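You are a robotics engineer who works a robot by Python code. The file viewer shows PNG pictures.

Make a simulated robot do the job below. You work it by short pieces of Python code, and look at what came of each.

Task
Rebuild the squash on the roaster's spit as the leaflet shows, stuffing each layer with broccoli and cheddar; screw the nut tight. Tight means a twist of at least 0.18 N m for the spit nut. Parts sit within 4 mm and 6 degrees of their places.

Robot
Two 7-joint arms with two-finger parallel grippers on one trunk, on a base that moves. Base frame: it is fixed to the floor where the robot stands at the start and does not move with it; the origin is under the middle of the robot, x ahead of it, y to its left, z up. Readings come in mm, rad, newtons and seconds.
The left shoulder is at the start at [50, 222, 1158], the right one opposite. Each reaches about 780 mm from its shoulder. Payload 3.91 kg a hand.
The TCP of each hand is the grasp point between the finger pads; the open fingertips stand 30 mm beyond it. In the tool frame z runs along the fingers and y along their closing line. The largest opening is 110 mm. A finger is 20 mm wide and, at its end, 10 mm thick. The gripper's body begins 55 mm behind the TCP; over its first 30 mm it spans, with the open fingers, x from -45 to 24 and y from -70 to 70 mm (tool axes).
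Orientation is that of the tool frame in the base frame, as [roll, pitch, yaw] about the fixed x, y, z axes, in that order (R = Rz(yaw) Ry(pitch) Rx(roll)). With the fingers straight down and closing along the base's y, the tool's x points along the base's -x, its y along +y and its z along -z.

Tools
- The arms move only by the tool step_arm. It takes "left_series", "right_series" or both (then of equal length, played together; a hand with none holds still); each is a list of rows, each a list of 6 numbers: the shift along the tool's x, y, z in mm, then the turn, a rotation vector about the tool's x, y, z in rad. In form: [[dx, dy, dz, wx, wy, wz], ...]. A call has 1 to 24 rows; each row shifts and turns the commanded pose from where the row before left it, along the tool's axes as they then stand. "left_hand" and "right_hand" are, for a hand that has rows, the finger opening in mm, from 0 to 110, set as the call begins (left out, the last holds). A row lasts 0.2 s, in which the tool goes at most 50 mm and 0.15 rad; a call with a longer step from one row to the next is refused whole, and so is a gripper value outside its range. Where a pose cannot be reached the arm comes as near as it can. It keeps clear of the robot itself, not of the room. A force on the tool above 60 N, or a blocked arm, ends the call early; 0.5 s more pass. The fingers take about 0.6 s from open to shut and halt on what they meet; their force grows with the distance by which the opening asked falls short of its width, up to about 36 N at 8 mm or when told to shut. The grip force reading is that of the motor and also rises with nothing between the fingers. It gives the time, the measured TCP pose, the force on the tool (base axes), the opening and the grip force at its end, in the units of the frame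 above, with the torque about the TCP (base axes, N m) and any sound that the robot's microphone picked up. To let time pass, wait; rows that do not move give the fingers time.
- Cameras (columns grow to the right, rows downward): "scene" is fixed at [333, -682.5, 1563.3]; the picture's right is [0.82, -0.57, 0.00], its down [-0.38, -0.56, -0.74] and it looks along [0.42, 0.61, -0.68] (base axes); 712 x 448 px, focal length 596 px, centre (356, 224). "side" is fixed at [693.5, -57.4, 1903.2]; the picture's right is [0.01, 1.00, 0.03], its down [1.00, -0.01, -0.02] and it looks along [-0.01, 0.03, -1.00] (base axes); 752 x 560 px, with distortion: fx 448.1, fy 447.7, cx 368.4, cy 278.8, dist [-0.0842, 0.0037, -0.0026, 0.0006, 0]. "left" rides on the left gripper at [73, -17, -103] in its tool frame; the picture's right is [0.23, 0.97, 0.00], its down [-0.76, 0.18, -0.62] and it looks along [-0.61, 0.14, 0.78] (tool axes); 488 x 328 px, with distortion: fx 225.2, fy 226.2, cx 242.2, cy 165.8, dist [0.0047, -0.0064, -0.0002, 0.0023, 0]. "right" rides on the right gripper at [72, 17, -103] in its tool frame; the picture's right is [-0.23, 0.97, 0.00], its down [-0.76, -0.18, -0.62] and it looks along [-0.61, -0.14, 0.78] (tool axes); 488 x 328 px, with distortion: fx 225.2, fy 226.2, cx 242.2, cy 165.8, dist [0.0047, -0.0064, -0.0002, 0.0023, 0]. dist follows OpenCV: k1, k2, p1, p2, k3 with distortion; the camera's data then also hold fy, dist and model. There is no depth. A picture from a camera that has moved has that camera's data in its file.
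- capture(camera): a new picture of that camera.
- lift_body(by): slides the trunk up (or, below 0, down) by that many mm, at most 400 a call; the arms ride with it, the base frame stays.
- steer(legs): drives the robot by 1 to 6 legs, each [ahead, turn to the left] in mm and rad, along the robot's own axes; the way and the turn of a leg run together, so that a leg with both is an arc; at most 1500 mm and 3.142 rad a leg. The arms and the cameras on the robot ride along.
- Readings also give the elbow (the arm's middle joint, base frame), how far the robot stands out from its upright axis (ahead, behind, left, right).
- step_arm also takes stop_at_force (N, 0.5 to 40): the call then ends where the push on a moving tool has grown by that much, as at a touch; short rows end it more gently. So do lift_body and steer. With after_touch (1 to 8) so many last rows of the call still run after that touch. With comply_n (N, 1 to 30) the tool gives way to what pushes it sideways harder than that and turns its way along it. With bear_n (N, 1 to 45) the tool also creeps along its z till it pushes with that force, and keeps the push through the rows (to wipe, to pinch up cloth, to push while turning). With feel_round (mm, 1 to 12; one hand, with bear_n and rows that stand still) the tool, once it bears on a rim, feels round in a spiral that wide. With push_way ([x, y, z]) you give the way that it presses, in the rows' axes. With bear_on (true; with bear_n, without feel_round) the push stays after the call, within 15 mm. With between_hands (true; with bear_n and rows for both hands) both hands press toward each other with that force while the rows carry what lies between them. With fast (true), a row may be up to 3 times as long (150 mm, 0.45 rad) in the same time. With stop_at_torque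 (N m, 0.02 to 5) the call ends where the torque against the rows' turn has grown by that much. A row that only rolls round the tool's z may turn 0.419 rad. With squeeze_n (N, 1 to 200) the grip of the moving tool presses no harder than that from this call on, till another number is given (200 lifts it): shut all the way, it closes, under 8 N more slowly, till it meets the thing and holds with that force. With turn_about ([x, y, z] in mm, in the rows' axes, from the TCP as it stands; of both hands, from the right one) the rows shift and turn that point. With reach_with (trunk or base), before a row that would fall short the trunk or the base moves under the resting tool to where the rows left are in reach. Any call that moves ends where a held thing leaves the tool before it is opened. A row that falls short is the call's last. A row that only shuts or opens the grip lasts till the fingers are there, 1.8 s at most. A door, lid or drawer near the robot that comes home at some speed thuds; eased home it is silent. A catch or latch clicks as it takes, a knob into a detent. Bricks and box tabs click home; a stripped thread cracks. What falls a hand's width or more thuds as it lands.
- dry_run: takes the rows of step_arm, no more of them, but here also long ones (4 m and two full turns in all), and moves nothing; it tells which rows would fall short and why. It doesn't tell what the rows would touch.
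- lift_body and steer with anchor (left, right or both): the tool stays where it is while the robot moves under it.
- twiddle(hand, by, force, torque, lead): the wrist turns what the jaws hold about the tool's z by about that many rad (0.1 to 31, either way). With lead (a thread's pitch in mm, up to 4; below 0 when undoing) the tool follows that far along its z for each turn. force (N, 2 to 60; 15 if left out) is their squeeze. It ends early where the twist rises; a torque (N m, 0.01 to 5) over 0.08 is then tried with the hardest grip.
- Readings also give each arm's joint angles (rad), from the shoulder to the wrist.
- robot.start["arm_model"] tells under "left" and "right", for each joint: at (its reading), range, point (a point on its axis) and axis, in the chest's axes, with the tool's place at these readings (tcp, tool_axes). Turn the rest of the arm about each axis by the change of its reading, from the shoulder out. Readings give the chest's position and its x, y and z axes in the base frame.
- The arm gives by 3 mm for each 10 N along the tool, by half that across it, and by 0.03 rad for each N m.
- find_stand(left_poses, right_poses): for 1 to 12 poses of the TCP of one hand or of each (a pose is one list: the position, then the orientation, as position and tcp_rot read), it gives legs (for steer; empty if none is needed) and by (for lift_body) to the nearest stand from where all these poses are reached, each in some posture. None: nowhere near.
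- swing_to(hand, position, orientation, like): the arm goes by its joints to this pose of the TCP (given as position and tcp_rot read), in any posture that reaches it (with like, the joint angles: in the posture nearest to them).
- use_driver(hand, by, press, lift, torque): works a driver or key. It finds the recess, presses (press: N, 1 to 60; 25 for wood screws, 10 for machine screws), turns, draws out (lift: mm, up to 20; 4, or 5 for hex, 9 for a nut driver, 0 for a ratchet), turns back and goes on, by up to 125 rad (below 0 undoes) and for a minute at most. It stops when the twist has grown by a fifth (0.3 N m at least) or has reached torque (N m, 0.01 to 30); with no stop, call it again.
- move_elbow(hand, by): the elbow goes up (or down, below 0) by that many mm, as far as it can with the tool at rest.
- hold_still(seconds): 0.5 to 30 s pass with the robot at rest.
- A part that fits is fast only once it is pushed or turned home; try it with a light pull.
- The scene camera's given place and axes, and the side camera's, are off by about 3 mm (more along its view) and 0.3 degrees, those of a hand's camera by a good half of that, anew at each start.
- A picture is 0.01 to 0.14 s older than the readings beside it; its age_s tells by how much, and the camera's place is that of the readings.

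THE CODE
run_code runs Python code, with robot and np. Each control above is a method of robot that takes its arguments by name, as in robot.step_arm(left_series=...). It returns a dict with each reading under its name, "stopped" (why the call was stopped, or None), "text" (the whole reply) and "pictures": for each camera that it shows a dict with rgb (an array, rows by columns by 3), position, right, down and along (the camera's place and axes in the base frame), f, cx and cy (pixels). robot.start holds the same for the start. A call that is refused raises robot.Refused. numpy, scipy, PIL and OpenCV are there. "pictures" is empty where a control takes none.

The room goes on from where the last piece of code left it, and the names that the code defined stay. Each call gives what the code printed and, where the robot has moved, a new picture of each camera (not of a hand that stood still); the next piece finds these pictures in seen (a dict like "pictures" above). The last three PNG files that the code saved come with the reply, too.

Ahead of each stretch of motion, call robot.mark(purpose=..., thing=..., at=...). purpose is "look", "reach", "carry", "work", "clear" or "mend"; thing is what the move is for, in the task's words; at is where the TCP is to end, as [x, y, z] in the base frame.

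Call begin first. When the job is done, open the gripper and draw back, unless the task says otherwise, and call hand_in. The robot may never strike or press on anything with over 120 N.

Request:
begin()

```text
The code runs in /workdir/runs/start0.
t: 0.0
left_position: [482.4, 194.6, 1108.2]
left_tcp_rot: [3.14, 0.001, 3.141]
left_wrist_force: [-0.7, -0.2, -0.3]
left_wrist_torque: [-0.02, -0.02, 0.01]
left_opening: 109.6
left_gripper_force: 0.1
left_joint angles: [1.878, 0.677, -1.56, 1.504, -1.342, 1.787, -2.286]
left_elbow: [286.4, 392.2, 1235.2]
right_position: [389.6, -256.3, 1099.4]
right_tcp_rot: [-3.141, 0.001, -3.141]
right_wrist_force: [1.0, -0.4, -0.5]
right_wrist_torque: [-0.02, -0.02, 0.05]
right_opening: 109.9
right_gripper_force: 0.1
right_joint angles: [-0.44, 2.377, 0.564, 1.936, -0.899, 1.311, -2.461]
right_elbow: [160.8, -421.0, 1350.1]
trunk travel left (down, up): [-400.0, 82.0]
robot x, y, heading: [2.0, -2.0, 0.001]
stands out: [530.0, 293.0, 456.0, 495.0]
chest position: [-0.3, 0.7, 1157.9]
chest axes: [[1.0, 0.0, 0.0], [0.0, 1.0, 0.0], [0.0, 0.0, 1.0]]
at 0 s; pictures: scene, right, left, side
```

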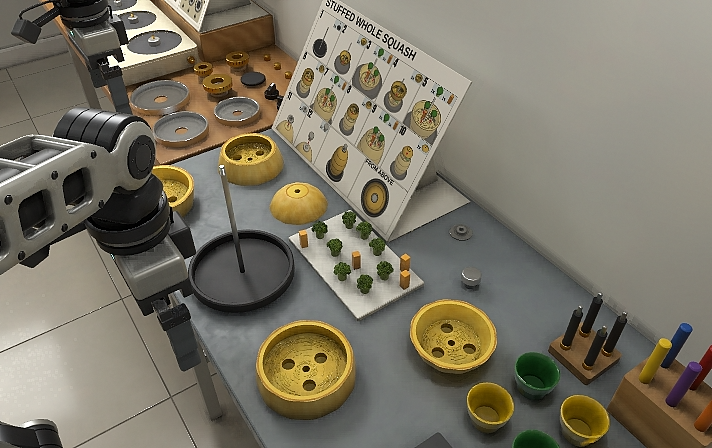

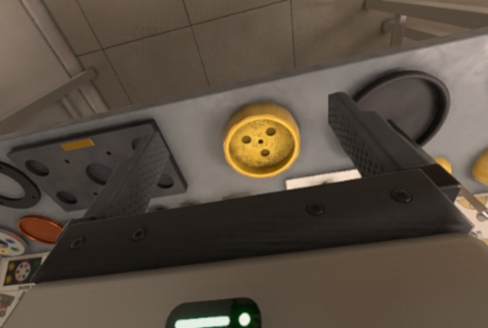

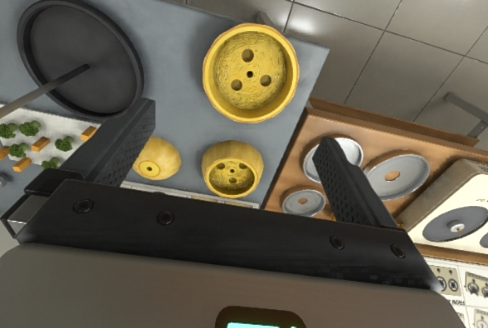

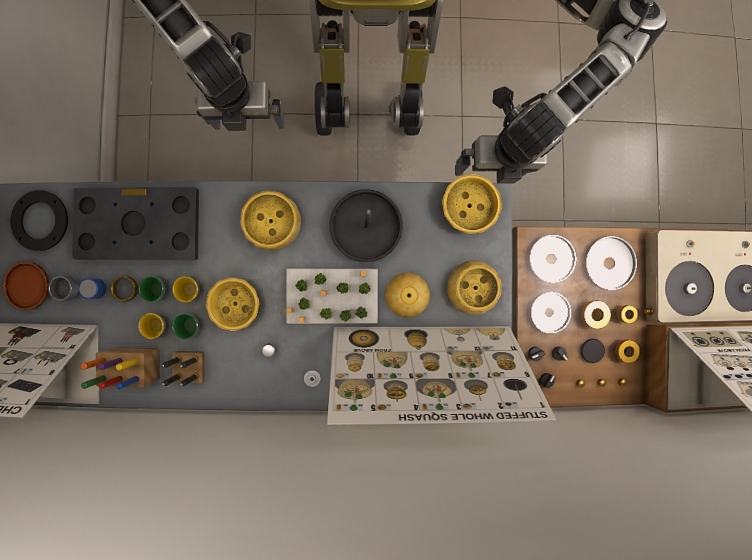

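```python
from PIL import Image
import cv2, os
print(os.getcwd())
print(robot.start.keys())
P=robot.start['pictures']
for k,v in P.items():
    print(k,{a:(b if a!='rgb' else b.shape) for a,b in v.items()})
def crop(img,box,s,name):
    x0,y0,x1,y1=box
    im=Image.fromarray(img[y0:y1,x0:x1]).resize(((x1-x0)*s,(y1-y0)*s),Image.LANCZOS); im.save(name); return im
crop(P['scene']['rgb'],(265,0,480,240),5,'a.png')
im=crop(P['side']['rgb'],(320,318,565,430),6,'b.png'); im.rotate(180).save('b.png')
crop(P['side']['rgb'],(195,165,515,400),4,'c.png')
print(robot.start['arm_model'])
```

```text
/workdir/runs/start0
dict_keys(['stopped', 'text', 't', 'left_position', 'left_tcp_rot', 'left_wrist_force', 'left_wrist_torque', 'left_opening', 'left_gripper_force', 'left_joint angles', 'left_elbow', 'right_position', 'right_tcp_rot', 'right_wrist_force', 'right_wrist_torque', 'right_opening', 'right_gripper_force', 'right_joint angles', 'right_elbow', 'trunk travel left (down, up)', 'robot x, y, heading', 'stands out', 'chest position', 'chest axes', 'pictures', 'arm_model'])
scene {'position': array([ 333. , -682.5, 1563.3]), 'right': array([ 0.8227, -0.5685,  0.    ]), 'down': array([-0.3849, -0.5569, -0.736 ]), 'along': array([ 0.4184,  0.6055, -0.677 ]), 'f': 596.5, 'cx': 356.0, 'cy': 224.0, 'age_s': 0.042, 'rgb': (448, 712, 3)}
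right {'position': array([ 315.1, -238.3, 1202.9]), 'right': array([ 2.274e-01,  9.738e-01, -1.000e-04]), 'down': array([ 0.762 , -0.1779,  0.6226]), 'along': array([ 0.6063, -0.1417, -0.7825]), 'f': 225.2, 'cx': 242.2, 'cy': 165.8, 'fy': 226.2, 'dist': array([ 0.0047, -0.0064, -0.0002,  0.0023,  0.    ]), 'model': 'radial', 'age_s': 0.034, 'rgb': (328, 488, 3)}
left {'position': array([ 408.7,  177.6, 1211.9]), 'right': array([-0.2273,  0.9738, -0.0012]), 'down': array([0.7608, 0.1783, 0.6239]), 'along': array([ 0.6078,  0.1409, -0.7815]), 'f': 225.2, 'cx': 242.2, 'cy': 165.8, 'fy': 226.2, 'dist': array([ 0.0047, -0.0064, -0.0002,  0.0023,  0.    ]), 'model': 'radial', 'age_s': 0.019, 'rgb': (328, 488, 3)}
side {'position': array([ 693.5,  -57.4, 1903.2]), 'right': array([0.0125, 0.9996, 0.0273]), 'down': array([ 0.9998, -0.0121, -0.0153]), 'along': array([-0.015 ,  0.0274, -0.9995]), 'f': 448.1, 'cx': 368.4, 'cy': 278.8, 'fy': 447.7, 'dist': array([-0.0842,  0.0037, -0.0026,  0.0006,  0.    ]), 'model': 'radial', 'age_s': 0.046, 'rgb': (560, 752, 3)}
{'left': {'at': [1.87815, 0.67684, -1.55963, 1.50447, -1.34216, 1.78757, -2.28708], 'range': [[-1.15192, 2.96706], [-0.40143, 2.56563], [-2.56563, 2.56563], [0.03491, 2.51327], [-2.86234, 2.86234], [-2.00713, 2.00713], [-3.00197, 3.00197]], 'point': [[50.0, 157.8, 0.0], [50.0, 222.2, 0.0], [116.3, 278.2, 21.1], [283.0, 393.0, 74.2], [356.2, 338.7, 98.5], [481.8, 194.5, 140.7], [481.8, 194.5, 85.7]], 'axis': [[0.0, -1.0, 0.0], [-0.3025, 0.0, 0.9531], [-0.7431, -0.6263, -0.2359], [0.3092, -0.0088, -0.9509], [-0.6415, 0.7363, -0.2154], [0.7539, 0.657, 0.0007], [-0.0008, -0.0002, 1.0]], 'slides': [False, False, False, False, False, False, False], 'tcp': [481.9, 194.5, -49.3], 'tool_axes': [[-1.0, -0.0004, -0.0008], [-0.0004, 1.0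, 0.0002], [0.0008, 0.0002, -1.0]]}, 'right': {'at': [-0.43982, 2.37766, 0.56409, 1.93574, -0.89902, 1.31057, -2.46161], 'range': [[-1.15192, 2.96706], [-0.40143, 2.56563], [-2.56563, 2.56563], [0.03491, 2.51327], [-2.86234, 2.86234], [-2.00713, 2.00713], [-3.00197, 3.00197]], 'point': [[50.0, -157.8, 0.0], [50.0, -222.2, 0.0], [77.5, -284.0, 58.3], [160.0, -420.4, 194.0], [241.6, -374.6, 182.3], [388.8, -255.6, 132.0], [388.8, -255.6, 77.0]], 'axis': [[0.0, -1.0, 0.0], [-0.9048, 0.0, 0.4258], [0.3075, -0.6917, 0.6534], [-0.2348, 0.6103, 0.7566], [0.7517, 0.6075, -0.2568], [-0.6286, 0.7777, 0.0001], [0.0004, 0.0004, -1.0]], 'slides': [False, False, False, False, False, False, False], 'tcp': [388.8, -255.5, -58.0], 'tool_axes': [[-1.0, 0.0002, -0.0004], [0.0002, 1.0, 0.0004], [0.0004, 0.0004, -1.0]]}}
at 0 s; pictures: a.png, b.png, c.png
```

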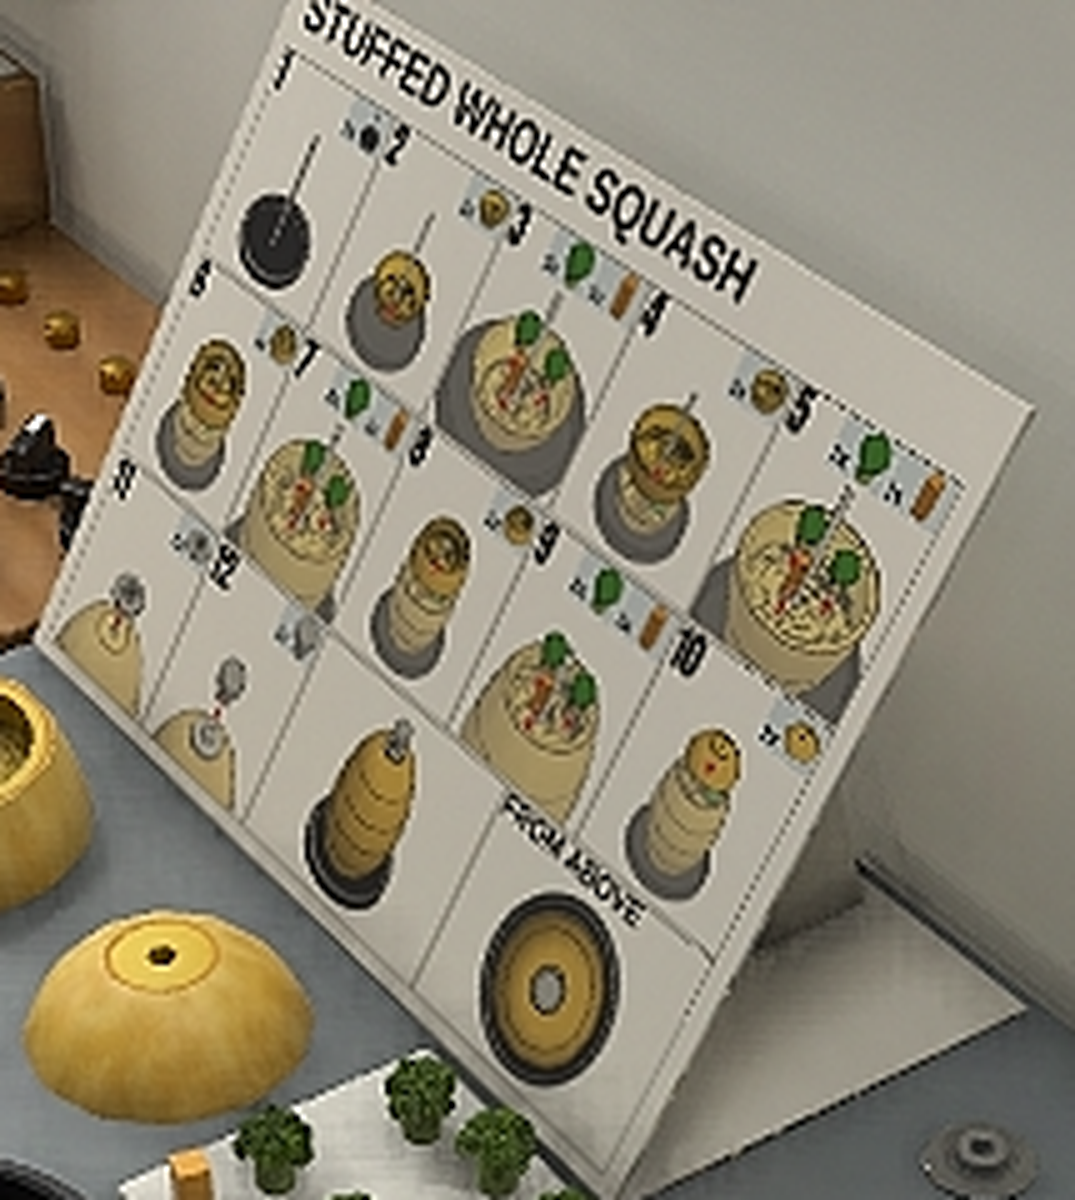

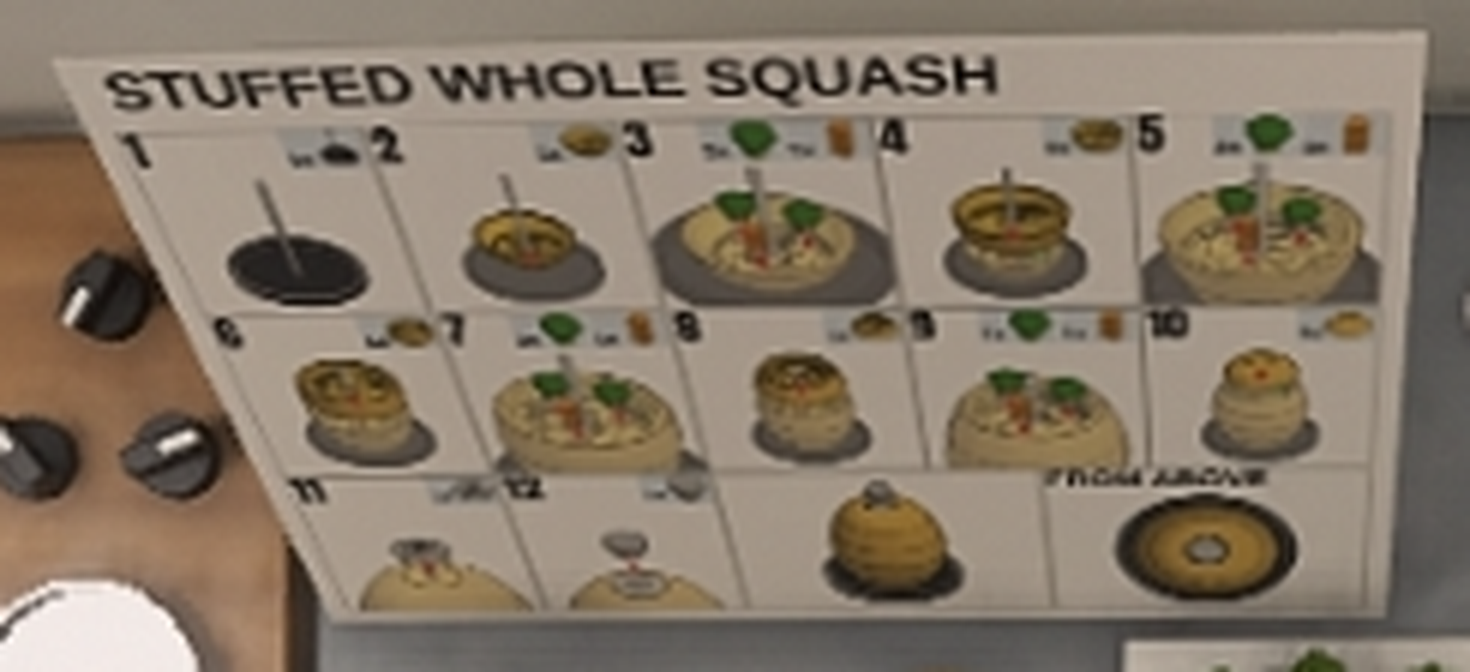

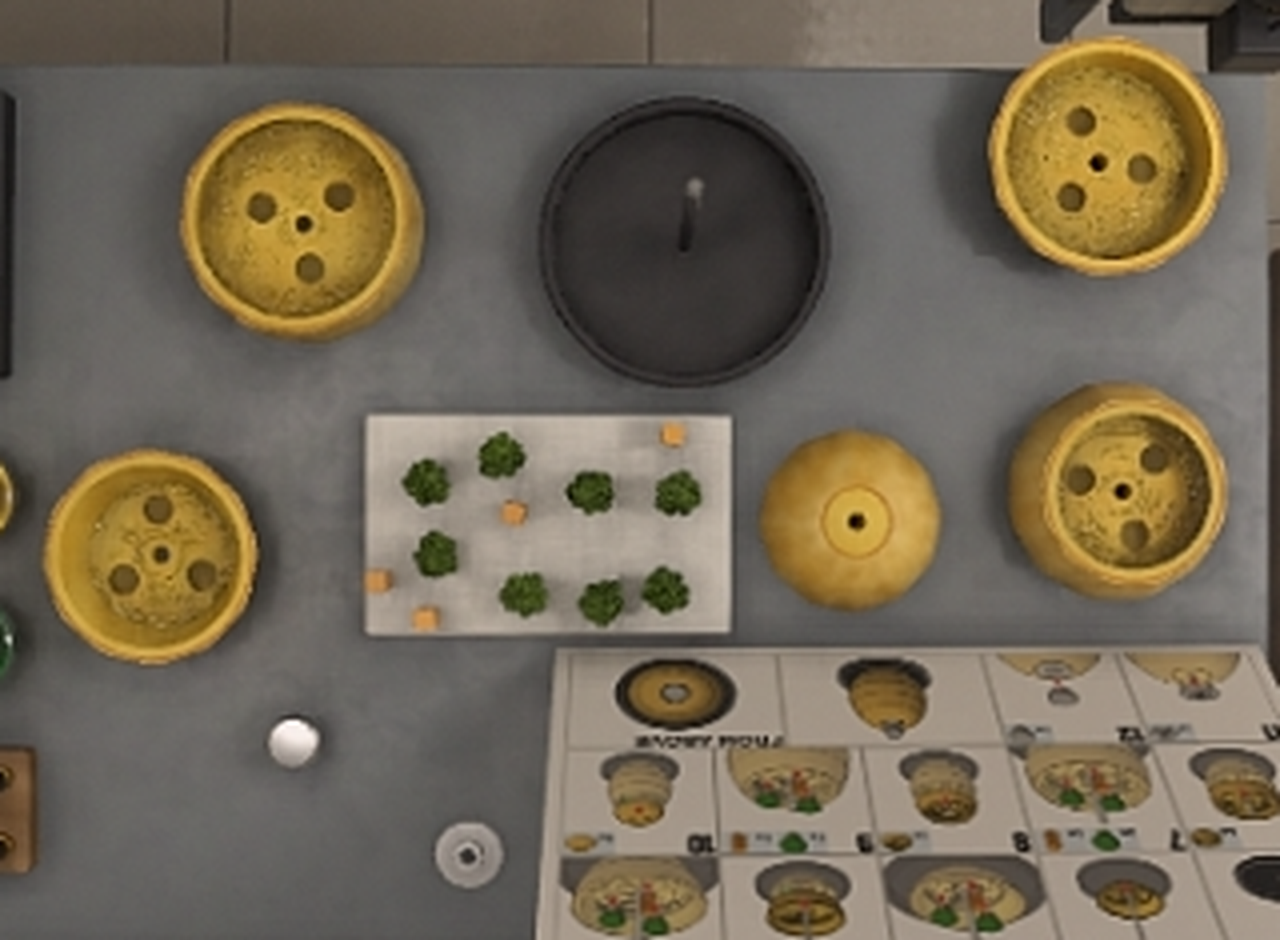

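```python
def avg(cam,n=8):
    L=[robot.capture(camera=cam) for i in range(n)]
    p=dict(L[-1]['pictures'][cam])
    p['rgb']=np.mean([l['pictures'][cam]['rgb'].astype(float) for l in L],0).round().astype(np.uint8)
    return p
S0={c:avg(c,8) for c in ['scene','side','left','right']}
def crop(img,box,s,name=None,grid=0,gamma=1.0):
    x0,y0,x1,y1=box
    a=img[y0:y1,x0:x1]
    if gamma!=1: a=(255*(a/255.)**gamma).astype(np.uint8)
    a=cv2.resize(a,None,fx=s,fy=s,interpolation=cv2.INTER_CUBIC)
    if grid:
        for x in range((x0//grid+1)*grid,x1,grid):
            X=int((x-x0+.5)*s); cv2.line(a,(X,0),(X,8),(255,0,0),1); cv2.putText(a,str(x),(X-12,20),0,0.4,(255,0,0),1)
        for y in range((y0//grid+1)*grid,y1,grid):
            Y=int((y-y0+.5)*s); cv2.line(a,(0,Y),(8,Y),(255,0,0),1); cv2.putText(a,str(y),(10,Y+4),0,0.4,(255,0,0),1)
    if name: Image.fromarray(a).save(name)
    return a
crop(S0['scene']['rgb'],(140,120,400,330),5,'a.png',20)
crop(S0['scene']['rgb'],(240,200,520,430),5,'b.png',20)
crop(S0['left']['rgb'],(0,0,330,230),4,'c.png',20)
```

```text
at 0 s; pictures: a.png, b.png, c.png
```

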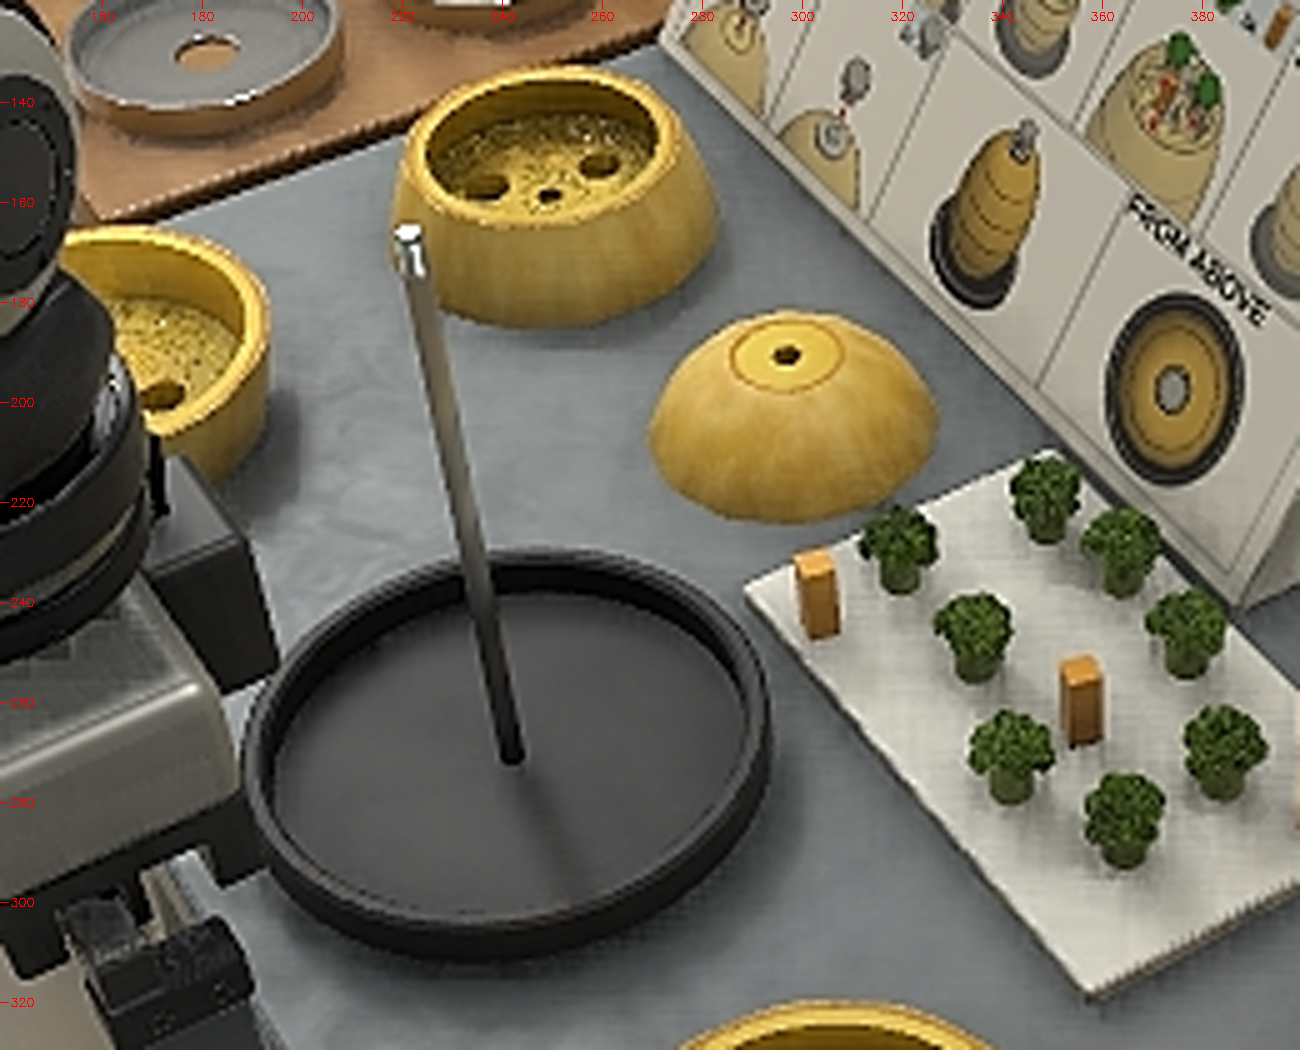

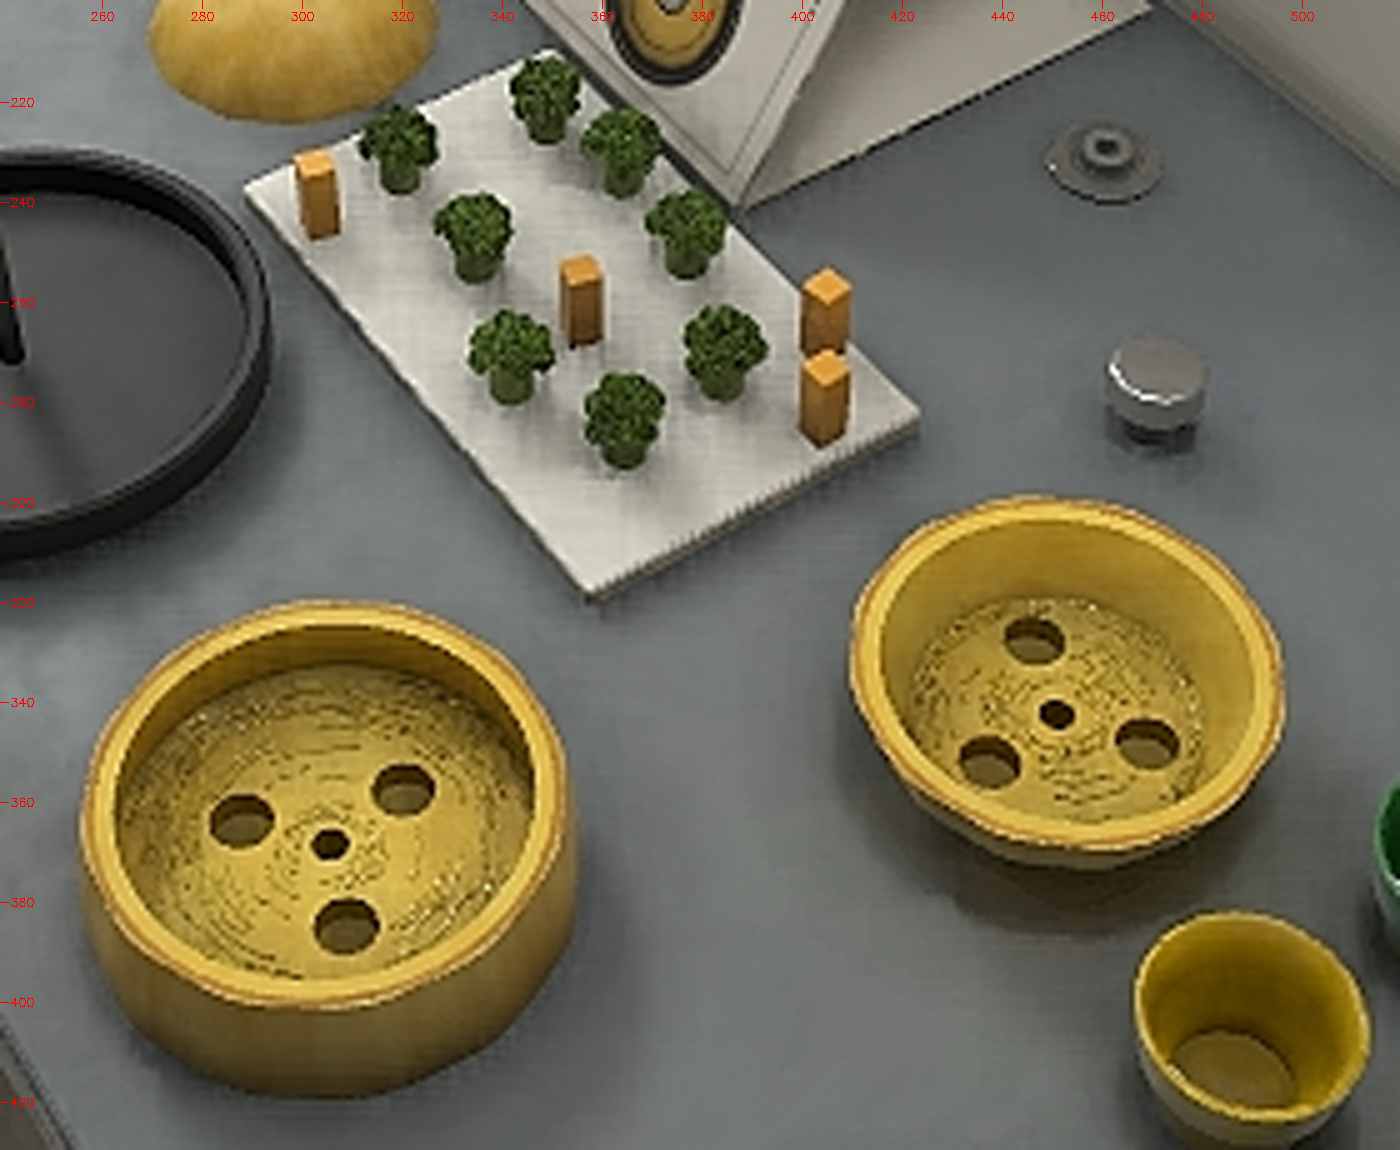

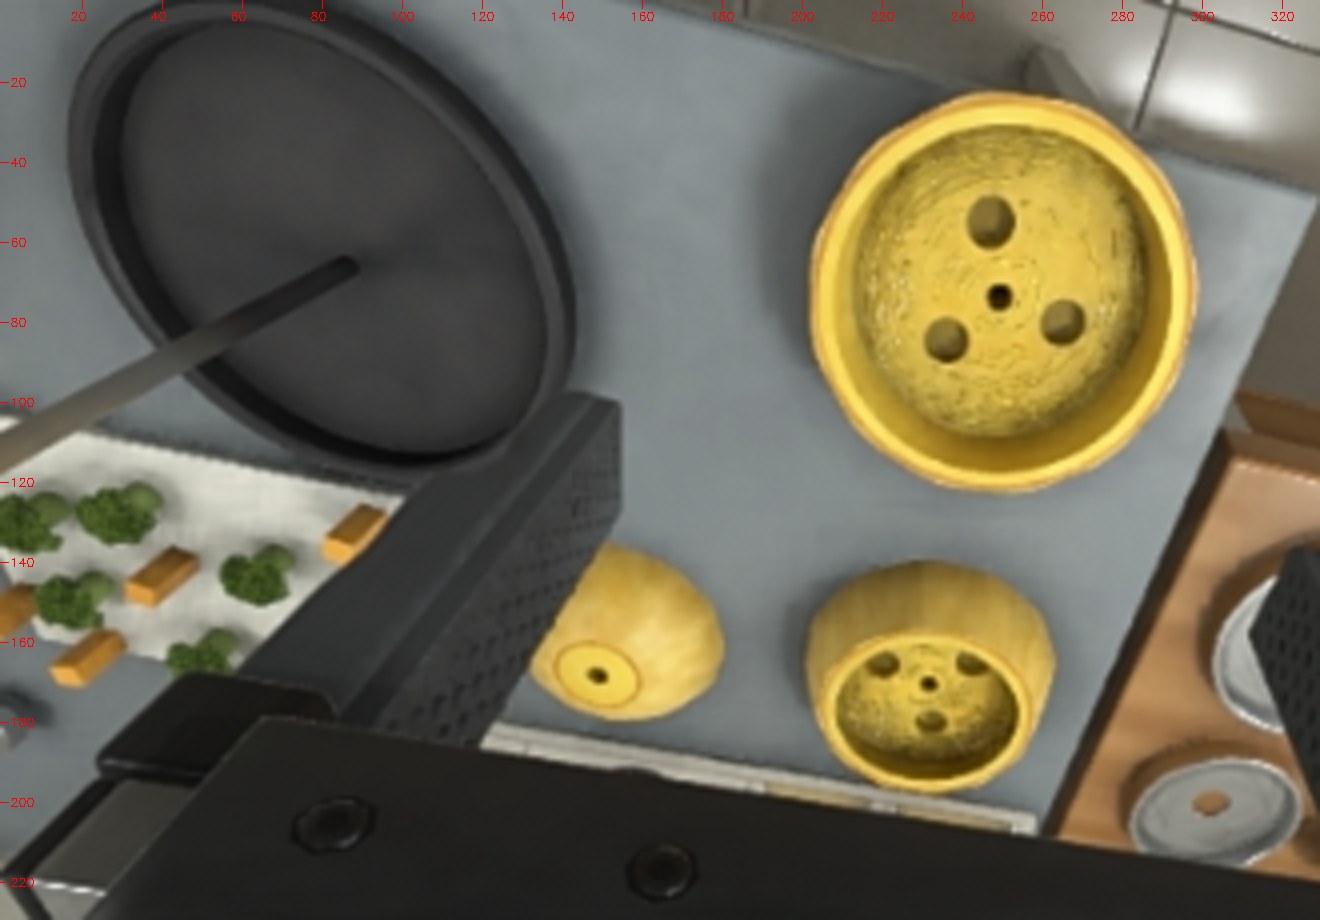

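```python
from scipy.spatial.transform import Rotation as Ro
from scipy.optimize import least_squares
np.set_printoptions(precision=2,suppress=True,linewidth=160)
def KD(p):
    K=np.array([[p['f'],0,p['cx']],[0,p.get('fy',p['f']),p['cy']],[0,0,1.]])
    return K,np.array(p.get('dist',np.zeros(5)),float)
def RC(p):
    M=np.array([p['right'],p['down'],p['along']],float).T
    u,s,vt=np.linalg.svd(M); return u@vt
def proj(p,X):
    X=np.atleast_2d(np.array(X,float)); K,D=KD(p)
    Xc=(X-p['position'])@RC(p)
    x=Xc[:,0]/Xc[:,2]; y=Xc[:,1]/Xc[:,2]; r2=x*x+y*y
    k=1+D[0]*r2+D[1]*r2**2+D[4]*r2**3
    xd=x*k+2*D[2]*x*y+D[3]*(r2+2*x*x); yd=y*k+D[2]*(r2+2*y*y)+2*D[3]*x*y
    return np.stack([K[0,0]*xd+K[0,2],K[1,1]*yd+K[1,2]],1)
def ray(p,uv):
    K,D=KD(p); uv=np.array(uv,float).reshape(-1,1,2)
    n=cv2.undistortPointsIter(uv,K,D,None,None,(3,50,1e-10)).reshape(-1,2)
    d=np.c_[n,np.ones(len(n))]@RC(p).T
    return d/np.linalg.norm(d,axis=1,keepdims=True)
def onz(p,uv,z):
    d=ray(p,uv); t=(z-p['position'][2])/d[:,2]
    r=p['position']+d*t[:,None]
    return r[0] if np.ndim(uv)==1 else r
def tri(obs):
    A=np.zeros((3,3));b=np.zeros(3)
    for p,uv in obs:
        d=ray(p,uv)[0]; M=np.eye(3)-np.outer(d,d); A+=M; b+=M@p['position']
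    X=np.linalg.solve(A,b)
    r=least_squares(lambda X:np.concatenate([proj(p,X)[0]-uv for p,uv in obs]),X)
    return r.x,r.fun
def c2p(box,s,X,Y): return np.array([box[0]+(X+.5)/s-.5,box[1]+(Y+.5)/s-.5])
sa=lambda X,Y:c2p((140,120),5,X,Y); sb=lambda X,Y:c2p((240,200),5,X,Y); lc=lambda X,Y:c2p((0,0),4,X,Y); sd=lambda X,Y:c2p((195,165),4,X,Y)
F={
'L4c':{'scene':sa(549,195),'side':sd(1123,491),'left':lc(929,683)},
'lidc':{'scene':sa(787,355),'side':sd(857,521),'left':lc(597,676)},
'Lc_left':{'side':sd(1098,162),'left':lc(999,296)},
'spitb':{'scene':sa(512,757),'side':sd(684,245),'left':lc(347,266)},
'spitt':{'scene':sa(408,233),'side':sd(695,186)},
'Lc_right':{'scene':sb(330,844),'side':sd(303,223)},
'L1c':{'scene':sb(1056,714),'side':sd(161,554)},
'wash':{'scene':sb(1106,146),'side':sd(468,856)},
'nut':{'scene':sb(1156,370),'side':sd(293,742)},
'ch1':{'scene':sa(814,563),'side':sd(673,434),'left':lc(340,549)},
'ch2':{'scene':sb(580,268),'side':sd(513,512),'left':lc(144,592)},
'ch3':{'scene':sb(826,365),'side':sd(378,580)},
'ch4':{'scene':sb(826,284),'side':sd(425,618),'left':lc(69,675)},
'tr1':{'scene':sb(244,188),'side':sd(732,417)},
'tr2':{'scene':sb(588,595),'side':sd(366,415)},
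'tr3':{'scene':sb(920,410),'side':sd(366,634)},
'tr4':{'scene':sb(552,48),'side':sd(731,632)},
}
for k,v in F.items():
    X,r=tri([(S0[c],uv) for c,uv in v.items()]); print(k,X,r)
crop(S0['right']['rgb'],(200,50,488,210),5,'a.png',20)
crop(S0['side']['rgb'],(195,180,405,400),6,'b.png',20)
crop(S0['side']['rgb'],(325,165,520,330),7,'c.png',20)
```

```text
L4c [701.64 223.57 858.83] [-0.5   0.68  0.14  0.14 -0.14  0.73]
lidc [717.73  63.93 877.7 ] [-0.71  0.62  0.3   0.65 -0.36  0.47]
Lc_left [507.07 211.03 861.73] [ 0.03  0.01 -0.02 -0.01]
spitb [555.57 -32.91 851.16] [-0.66  0.23  0.26  1.09 -0.29 -0.  ]
spitt [ 554.69  -33.31 1064.55] [-0.42 -0.01 -0.25  0.53]
Lc_right [ 541.79 -256.71  862.22] [-0.73  0.03 -0.59  1.1 ]
L1c [ 732.39 -339.78  866.77] [-0.51  0.07 -0.48  0.69]
wash [ 910.46 -164.83  858.19] [-0.35  0.05 -0.27  0.39]
nut [ 840.4  -262.76  874.85] [-0.42  0.06 -0.36  0.5 ]
ch1 [666.98 -40.36 882.25] [-0.82  0.89  0.64  0.82 -0.49  0.67]
ch2 [ 711.31 -131.13  882.18] [-0.98  1.22  1.    1.24 -0.7   0.87]
ch3 [ 748.24 -211.26  887.95] [-0.81  0.09 -0.64  1.  ]
ch4 [ 771.24 -181.98  882.96] [-0.93  1.17  0.94  1.34 -0.71  0.79]
tr1 [656.65  -7.66 852.52] [-0.69  0.02 -0.44  0.84]
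tr2 [ 652.75 -221.59  854.95] [-0.5   0.04 -0.4   0.68]
tr3 [ 780.08 -222.5   857.55] [-0.38  0.05 -0.31  0.47]
tr4 [782.77 -10.14 855.4 ] [-0.78  0.06 -0.51  0.87]
at 0 s; pictures: a.png, b.png, c.png
```

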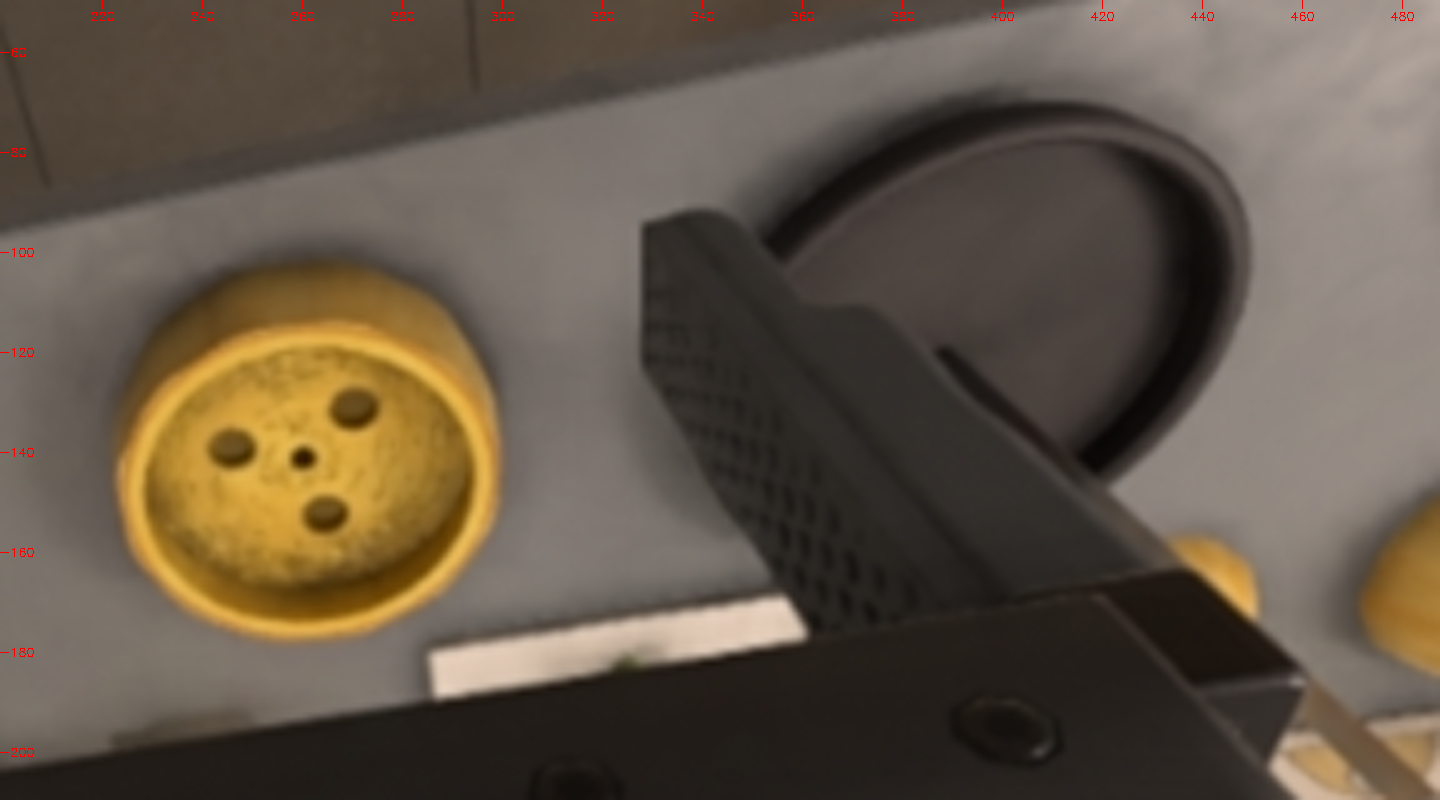

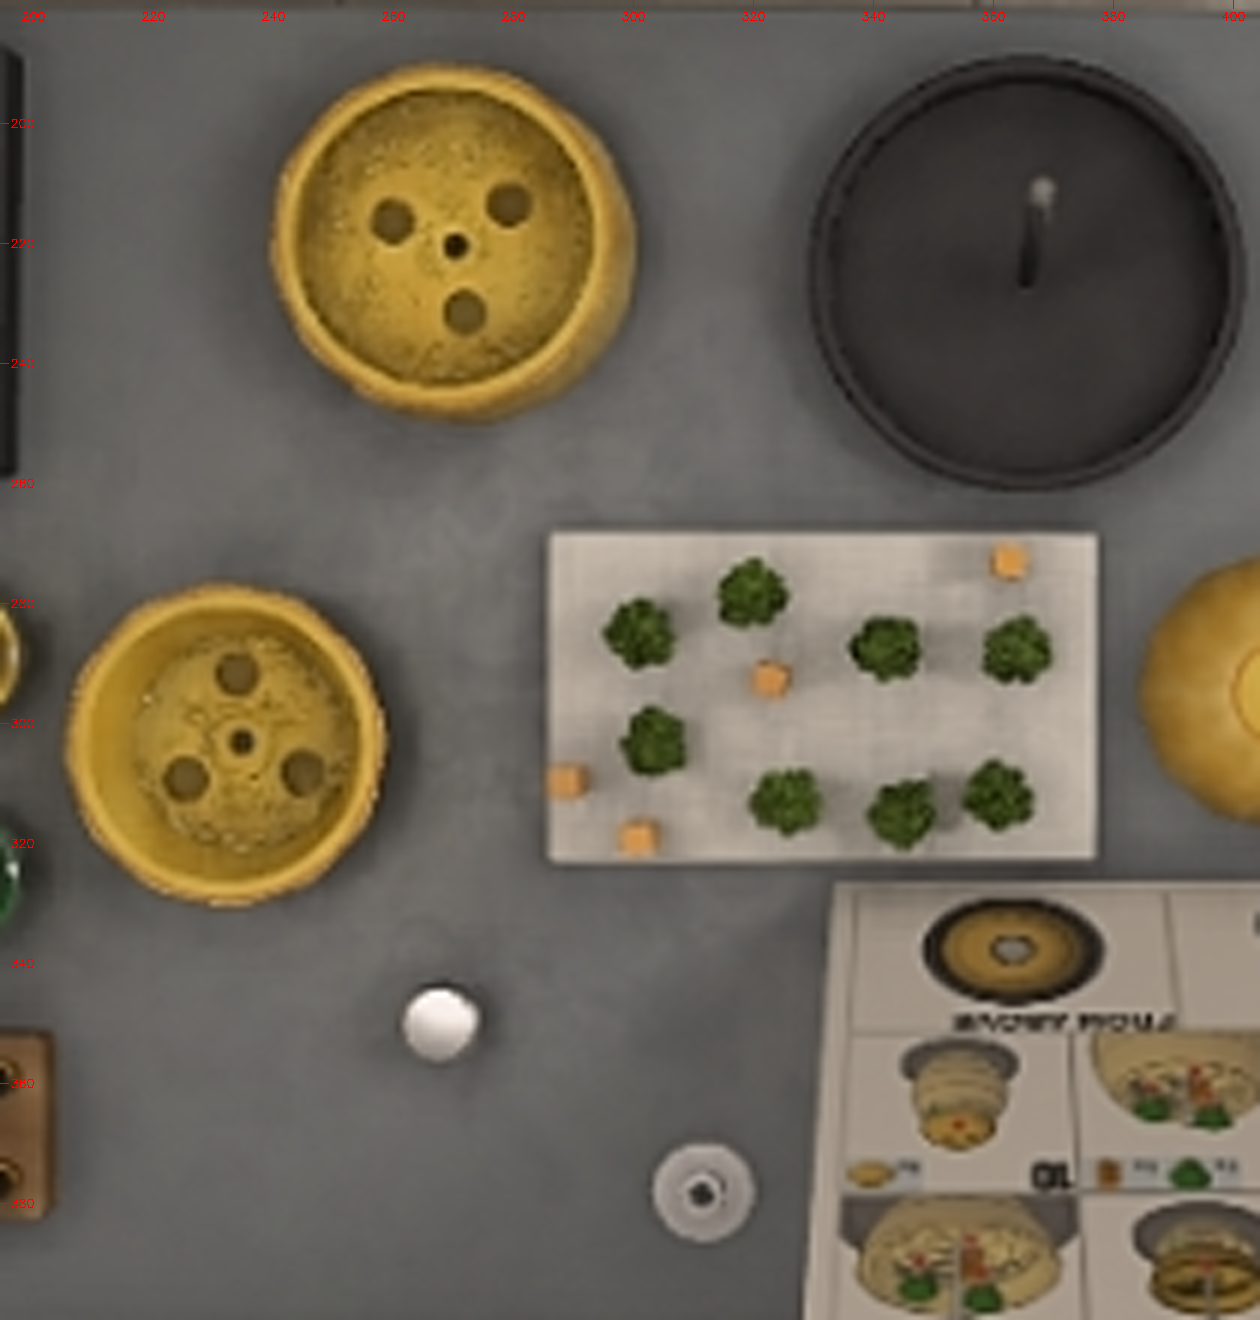

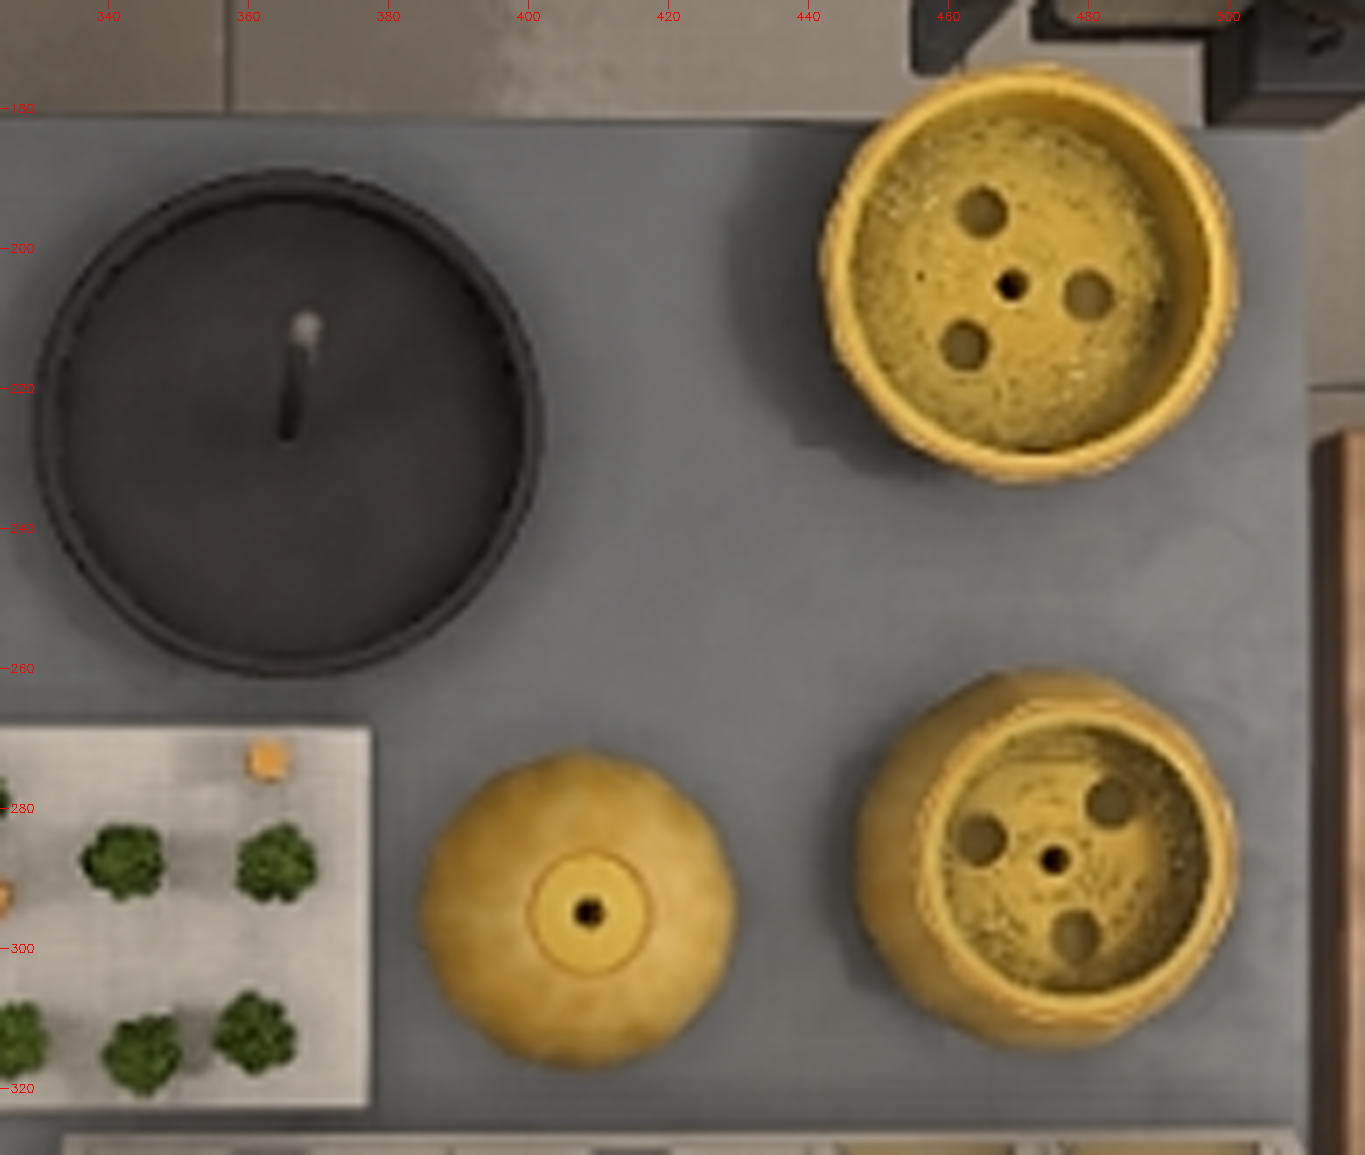

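```python
s2=lambda X,Y:c2p((195,180),6,X,Y); s3=lambda X,Y:c2p((325,165),7,X,Y); rc=lambda X,Y:c2p((200,50),5,X,Y)
F={
'L4c':{'scene':sa(549,195),'side':s3(1053,860),'left':lc(929,683)},
'L4a':{'side':s3(982,839),'left':lc(882,663)},
'L4b':{'scene':sa(487,186),'side':s3(1110,803),'left':lc(971,663)},
'L4d':{'scene':sa(599,164),'side':s3(1075,935),'left':lc(930,721)},
'lidc':{'scene':sa(787,355),'side':s3(589,912),'left':lc(597,676)},
'Bc':{'side':s3(1012,285),'left':lc(999,296)},
'Ba':{'side':s3(982,212),'left':lc(990,221)},
'Bb':{'side':s3(1088,295),'left':lc(1062,322)},
'Bd':{'side':s3(964,347),'left':lc(946,340),'scene':sa(162,396)},
'spitb':{'scene':sa(512,757),'side':s3(287,430),'left':lc(347,266)},
'spitt':{'scene':sa(408,233),'side':s3(306,326)},
'Ac':{'scene':sb(330,844),'side':s2(455,245),'right':rc(303,458)},
'Aa':{'scene':sb(346,926),'side':s2(392,221),'right':rc(232,448)},
'Ab':{'scene':sb(242,821),'side':s2(509,204),'right':rc(353,408)},
'Ad':{'scene':sb(403,789),'side':s2(465,312),'right':rc(325,513)},
'L1c':{'scene':sb(1056,714),'side':s2(242,742)},
'L1a':{'scene':sb(989,762),'side':s2(236,674)},
'L1b':{'scene':sb(1147,744),'side':s2(185,779)},
'L1d':{'scene':sb(1034,640),'side':s2(302,774)},
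'wash':{'scene':sb(1106,146),'side':s2(702,1193)},
'nut':{'scene':sb(1156,370),'side':s2(440,1024)},
'ch1':{'scene':sa(814,563),'side':s2(1010,562),'left':lc(340,549)},
'ch2':{'scene':sb(580,268),'side':s2(770,680),'left':lc(144,592)},
'ch3':{'scene':sb(826,365),'side':s2(567,781)},
'ch4':{'scene':sb(826,284),'side':s2(638,838),'left':lc(69,675)},
'tr1':{'scene':sb(244,188),'side':s2(1098,534)},
'tr2':{'scene':sb(588,595),'side':s2(549,533),'right':rc(428,654)},
'tr3':{'scene':sb(920,410),'side':s2(549,861)},
'tr4':{'scene':sb(552,48),'side':s2(1097,859)},
}
def adj(p,d):
    q=dict(p); R=RC(p); q['position']=p['position']+R@d[:3]
    R2=R@Ro.from_rotvec(d[3:]).as_matrix(); q['right'],q['down'],q['along']=R2.T
    return q
cams=['scene','side','left','right']
sig={'scene':np.array([2.5,2.5,4,.004,.004,.004]),'side':np.array([2.5,2.5,4,.004,.004,.004]),'left':np.array([1.4,1.4,2,.003,.003,.003]),'right':np.array([1.4,1.4,2,.003,.003,.003])}
keys=list(F)
X0=np.array([tri([(S0[c],uv) for c,uv in F[k].items()])[0] for k in keys])
groups=[['L4a','L4b','L4d','L4c'],['Ba','Bb','Bd','Bc'],['Aa','Ab','Ad','Ac'],['L1a','L1b','L1d','L1c'],['ch1','ch2','ch3','ch4'],['tr1','tr2','tr3','tr4']]
def res(v):
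    D=v[:24].reshape(4,6); X=dict(zip(keys,v[24:].reshape(-1,3))); r=[]
    C={c:adj(S0[c],D[i]*sig[c]) for i,c in enumerate(cams)}
    for k in keys:
        for c,uv in F[k].items(): r+=list((proj(C[c],X[k])[0]-uv)/0.3)
    for g in groups:
        z=np.array([X[k][2] for k in g]); r+=list((z-z.mean())/0.3)
    r+=list((X['spitb']-X['spitt'])[:2]/0.5)
    return np.r_[r,v[:24]]
o=least_squares(res,np.r_[np.zeros(24),X0.ravel()],loss='soft_l1',f_scale=2)
CD={c:o.x[:24].reshape(4,6)[i]*sig[c] for i,c in enumerate(cams)}
X=dict(zip(keys,o.x[24:].reshape(-1,3)))
C0={c:adj(S0[c],CD[c]) for c in cams}
for c in cams: print(c,CD[c][:3],np.degrees(CD[c][3:]))
for k in keys: print(k,X[k],np.concatenate([proj(C0[c],X[k])[0]-uv for c,uv in F[k].items()]))
for g in groups[:4]:
    for k in g[:3]:
        d=X[k]-X[g[3]]; print(k,np.hypot(*d[:2]).round(1),np.degrees(np.arctan2(d[1],d[0])).round(1))
cov=np.linalg.inv(o.jac.T@o.jac); print(np.sqrt(np.diag(cov))[24:].reshape(-1,3)[[0,10,15]])
```

```text
scene [ 0.34  1.56 -2.2 ] [-0.23 -0.06  0.4 ]
side [-1.59  0.05  2.26] [-0.09  0.11 -0.04]
left [ 0.8  -0.72 -1.37] [0.   0.03 0.13]
right [0.71 1.26 0.87] [-0.08  0.09 -0.05]
L4c [702.4  224.31 854.27] [ 0.1  -0.07  0.29 -0.22 -0.24  0.02]
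L4a [695.14 199.1  854.29] [-0.12 -0.14  0.07  0.18]
L4b [684.3  243.23 854.41] [-0.04  0.18 -0.08  0.17  0.15 -0.02]
L4d [728.15 230.75 854.34] [ 0.06  0.1  -0.03 -0.09  0.09  0.11]
lidc [718.09  63.6  873.25] [ 0.01 -0.19 -0.02  0.14 -0.03 -0.28]
Bc [507.79 212.81 853.97] [-0.02 -0.04  0.01  0.03]
Ba [482.96 203.07 853.97] [ 0.01 -0.01 -0.01  0.  ]
Bb [511.6  239.12 853.99] [ 0.06  0.1  -0.02 -0.07]
Bd [528.72 196.37 853.97] [ 0.16 -0.1  -0.08  0.02  0.05  0.04]
spitb [554.48 -33.46 847.43] [ 0.22 -0.37 -0.13 -0.11  0.21 -0.3 ]
spitt [ 554.46  -33.17 1060.41] [ 0.13 -0.01 -0.13 -0.15]
Ac [ 540.4  -255.77  853.19] [-0.02  0.11  0.08  0.09  0.02  0.02]
Aa [ 530.49 -280.34  853.13] [-0.04  0.02  0.11  0.   -0.07  0.09]
Ab [ 524.22 -234.92  853.09] [-0.06 -0.01 -0.06 -0.05  0.02  0.12]
Ad [ 566.64 -252.05  853.15] [-0.09  0.11  0.07  0.08  0.01  0.13]
L1c [ 733.   -340.08  856.18] [ 0.04 -0.02  0.02 -0.07]
L1a [ 706.49 -341.75  856.23] [ 0.1   0.05  0.18 -0.09]
L1b [ 747.25 -362.7   856.17] [ 0.02 -0.04 -0.02 -0.05]
L1d [ 745.39 -316.6   856.19] [ 0.13 -0.03  0.1  -0.18]
wash [ 912.61 -164.56  847.43] [-0.02  0.   -0.02  0.03]
nut [ 842.31 -262.8   863.98] [ 0.06 -0.01  0.05 -0.07]
ch1 [666.64 -41.26 878.42] [ 0.    0.01 -0.01 -0.13 -0.01  0.12]
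ch2 [ 710.84 -132.57  878.39] [-0.12  0.14  0.15  0.02 -0.14  0.25]
ch3 [ 749.11 -210.86  878.46] [-0.26  0.04 -0.19  0.35]
ch4 [ 770.84 -183.77  878.55] [-0.09  0.12 -0.01  0.25  0.05 -0.09]
tr1 [655.95  -7.02 846.29] [-0.29 -0.24 -0.43  0.21]
tr2 [ 652.43 -221.32  846.42] [ 0.24 -0.12 -0.07 -0.15  0.09 -0.34]
tr3 [ 781.35 -221.94  846.48] [0.1  0.2  0.29 0.  ]
tr4 [784.01  -8.57 846.35] [-0.34 -0.05 -0.27  0.33]
L4a 26.2 -106.1
L4b 26.2 133.7
L4d 26.5 14.1
Ba 26.7 -158.6
Bb 26.6 81.8
Bd 26.6 -38.2
Aa 26.5 -112.0
Ab 26.4 127.8
Ad 26.5 8.1
L1a 26.6 -176.4
L1b 26.7 -57.8
L1d 26.5 62.2
[[2.03 1.75 2.61]
 [1.46 1.26 1.91]
 [2.01 1.64 2.39]]
at 0 s; pictures: none, as the robot has not moved
```

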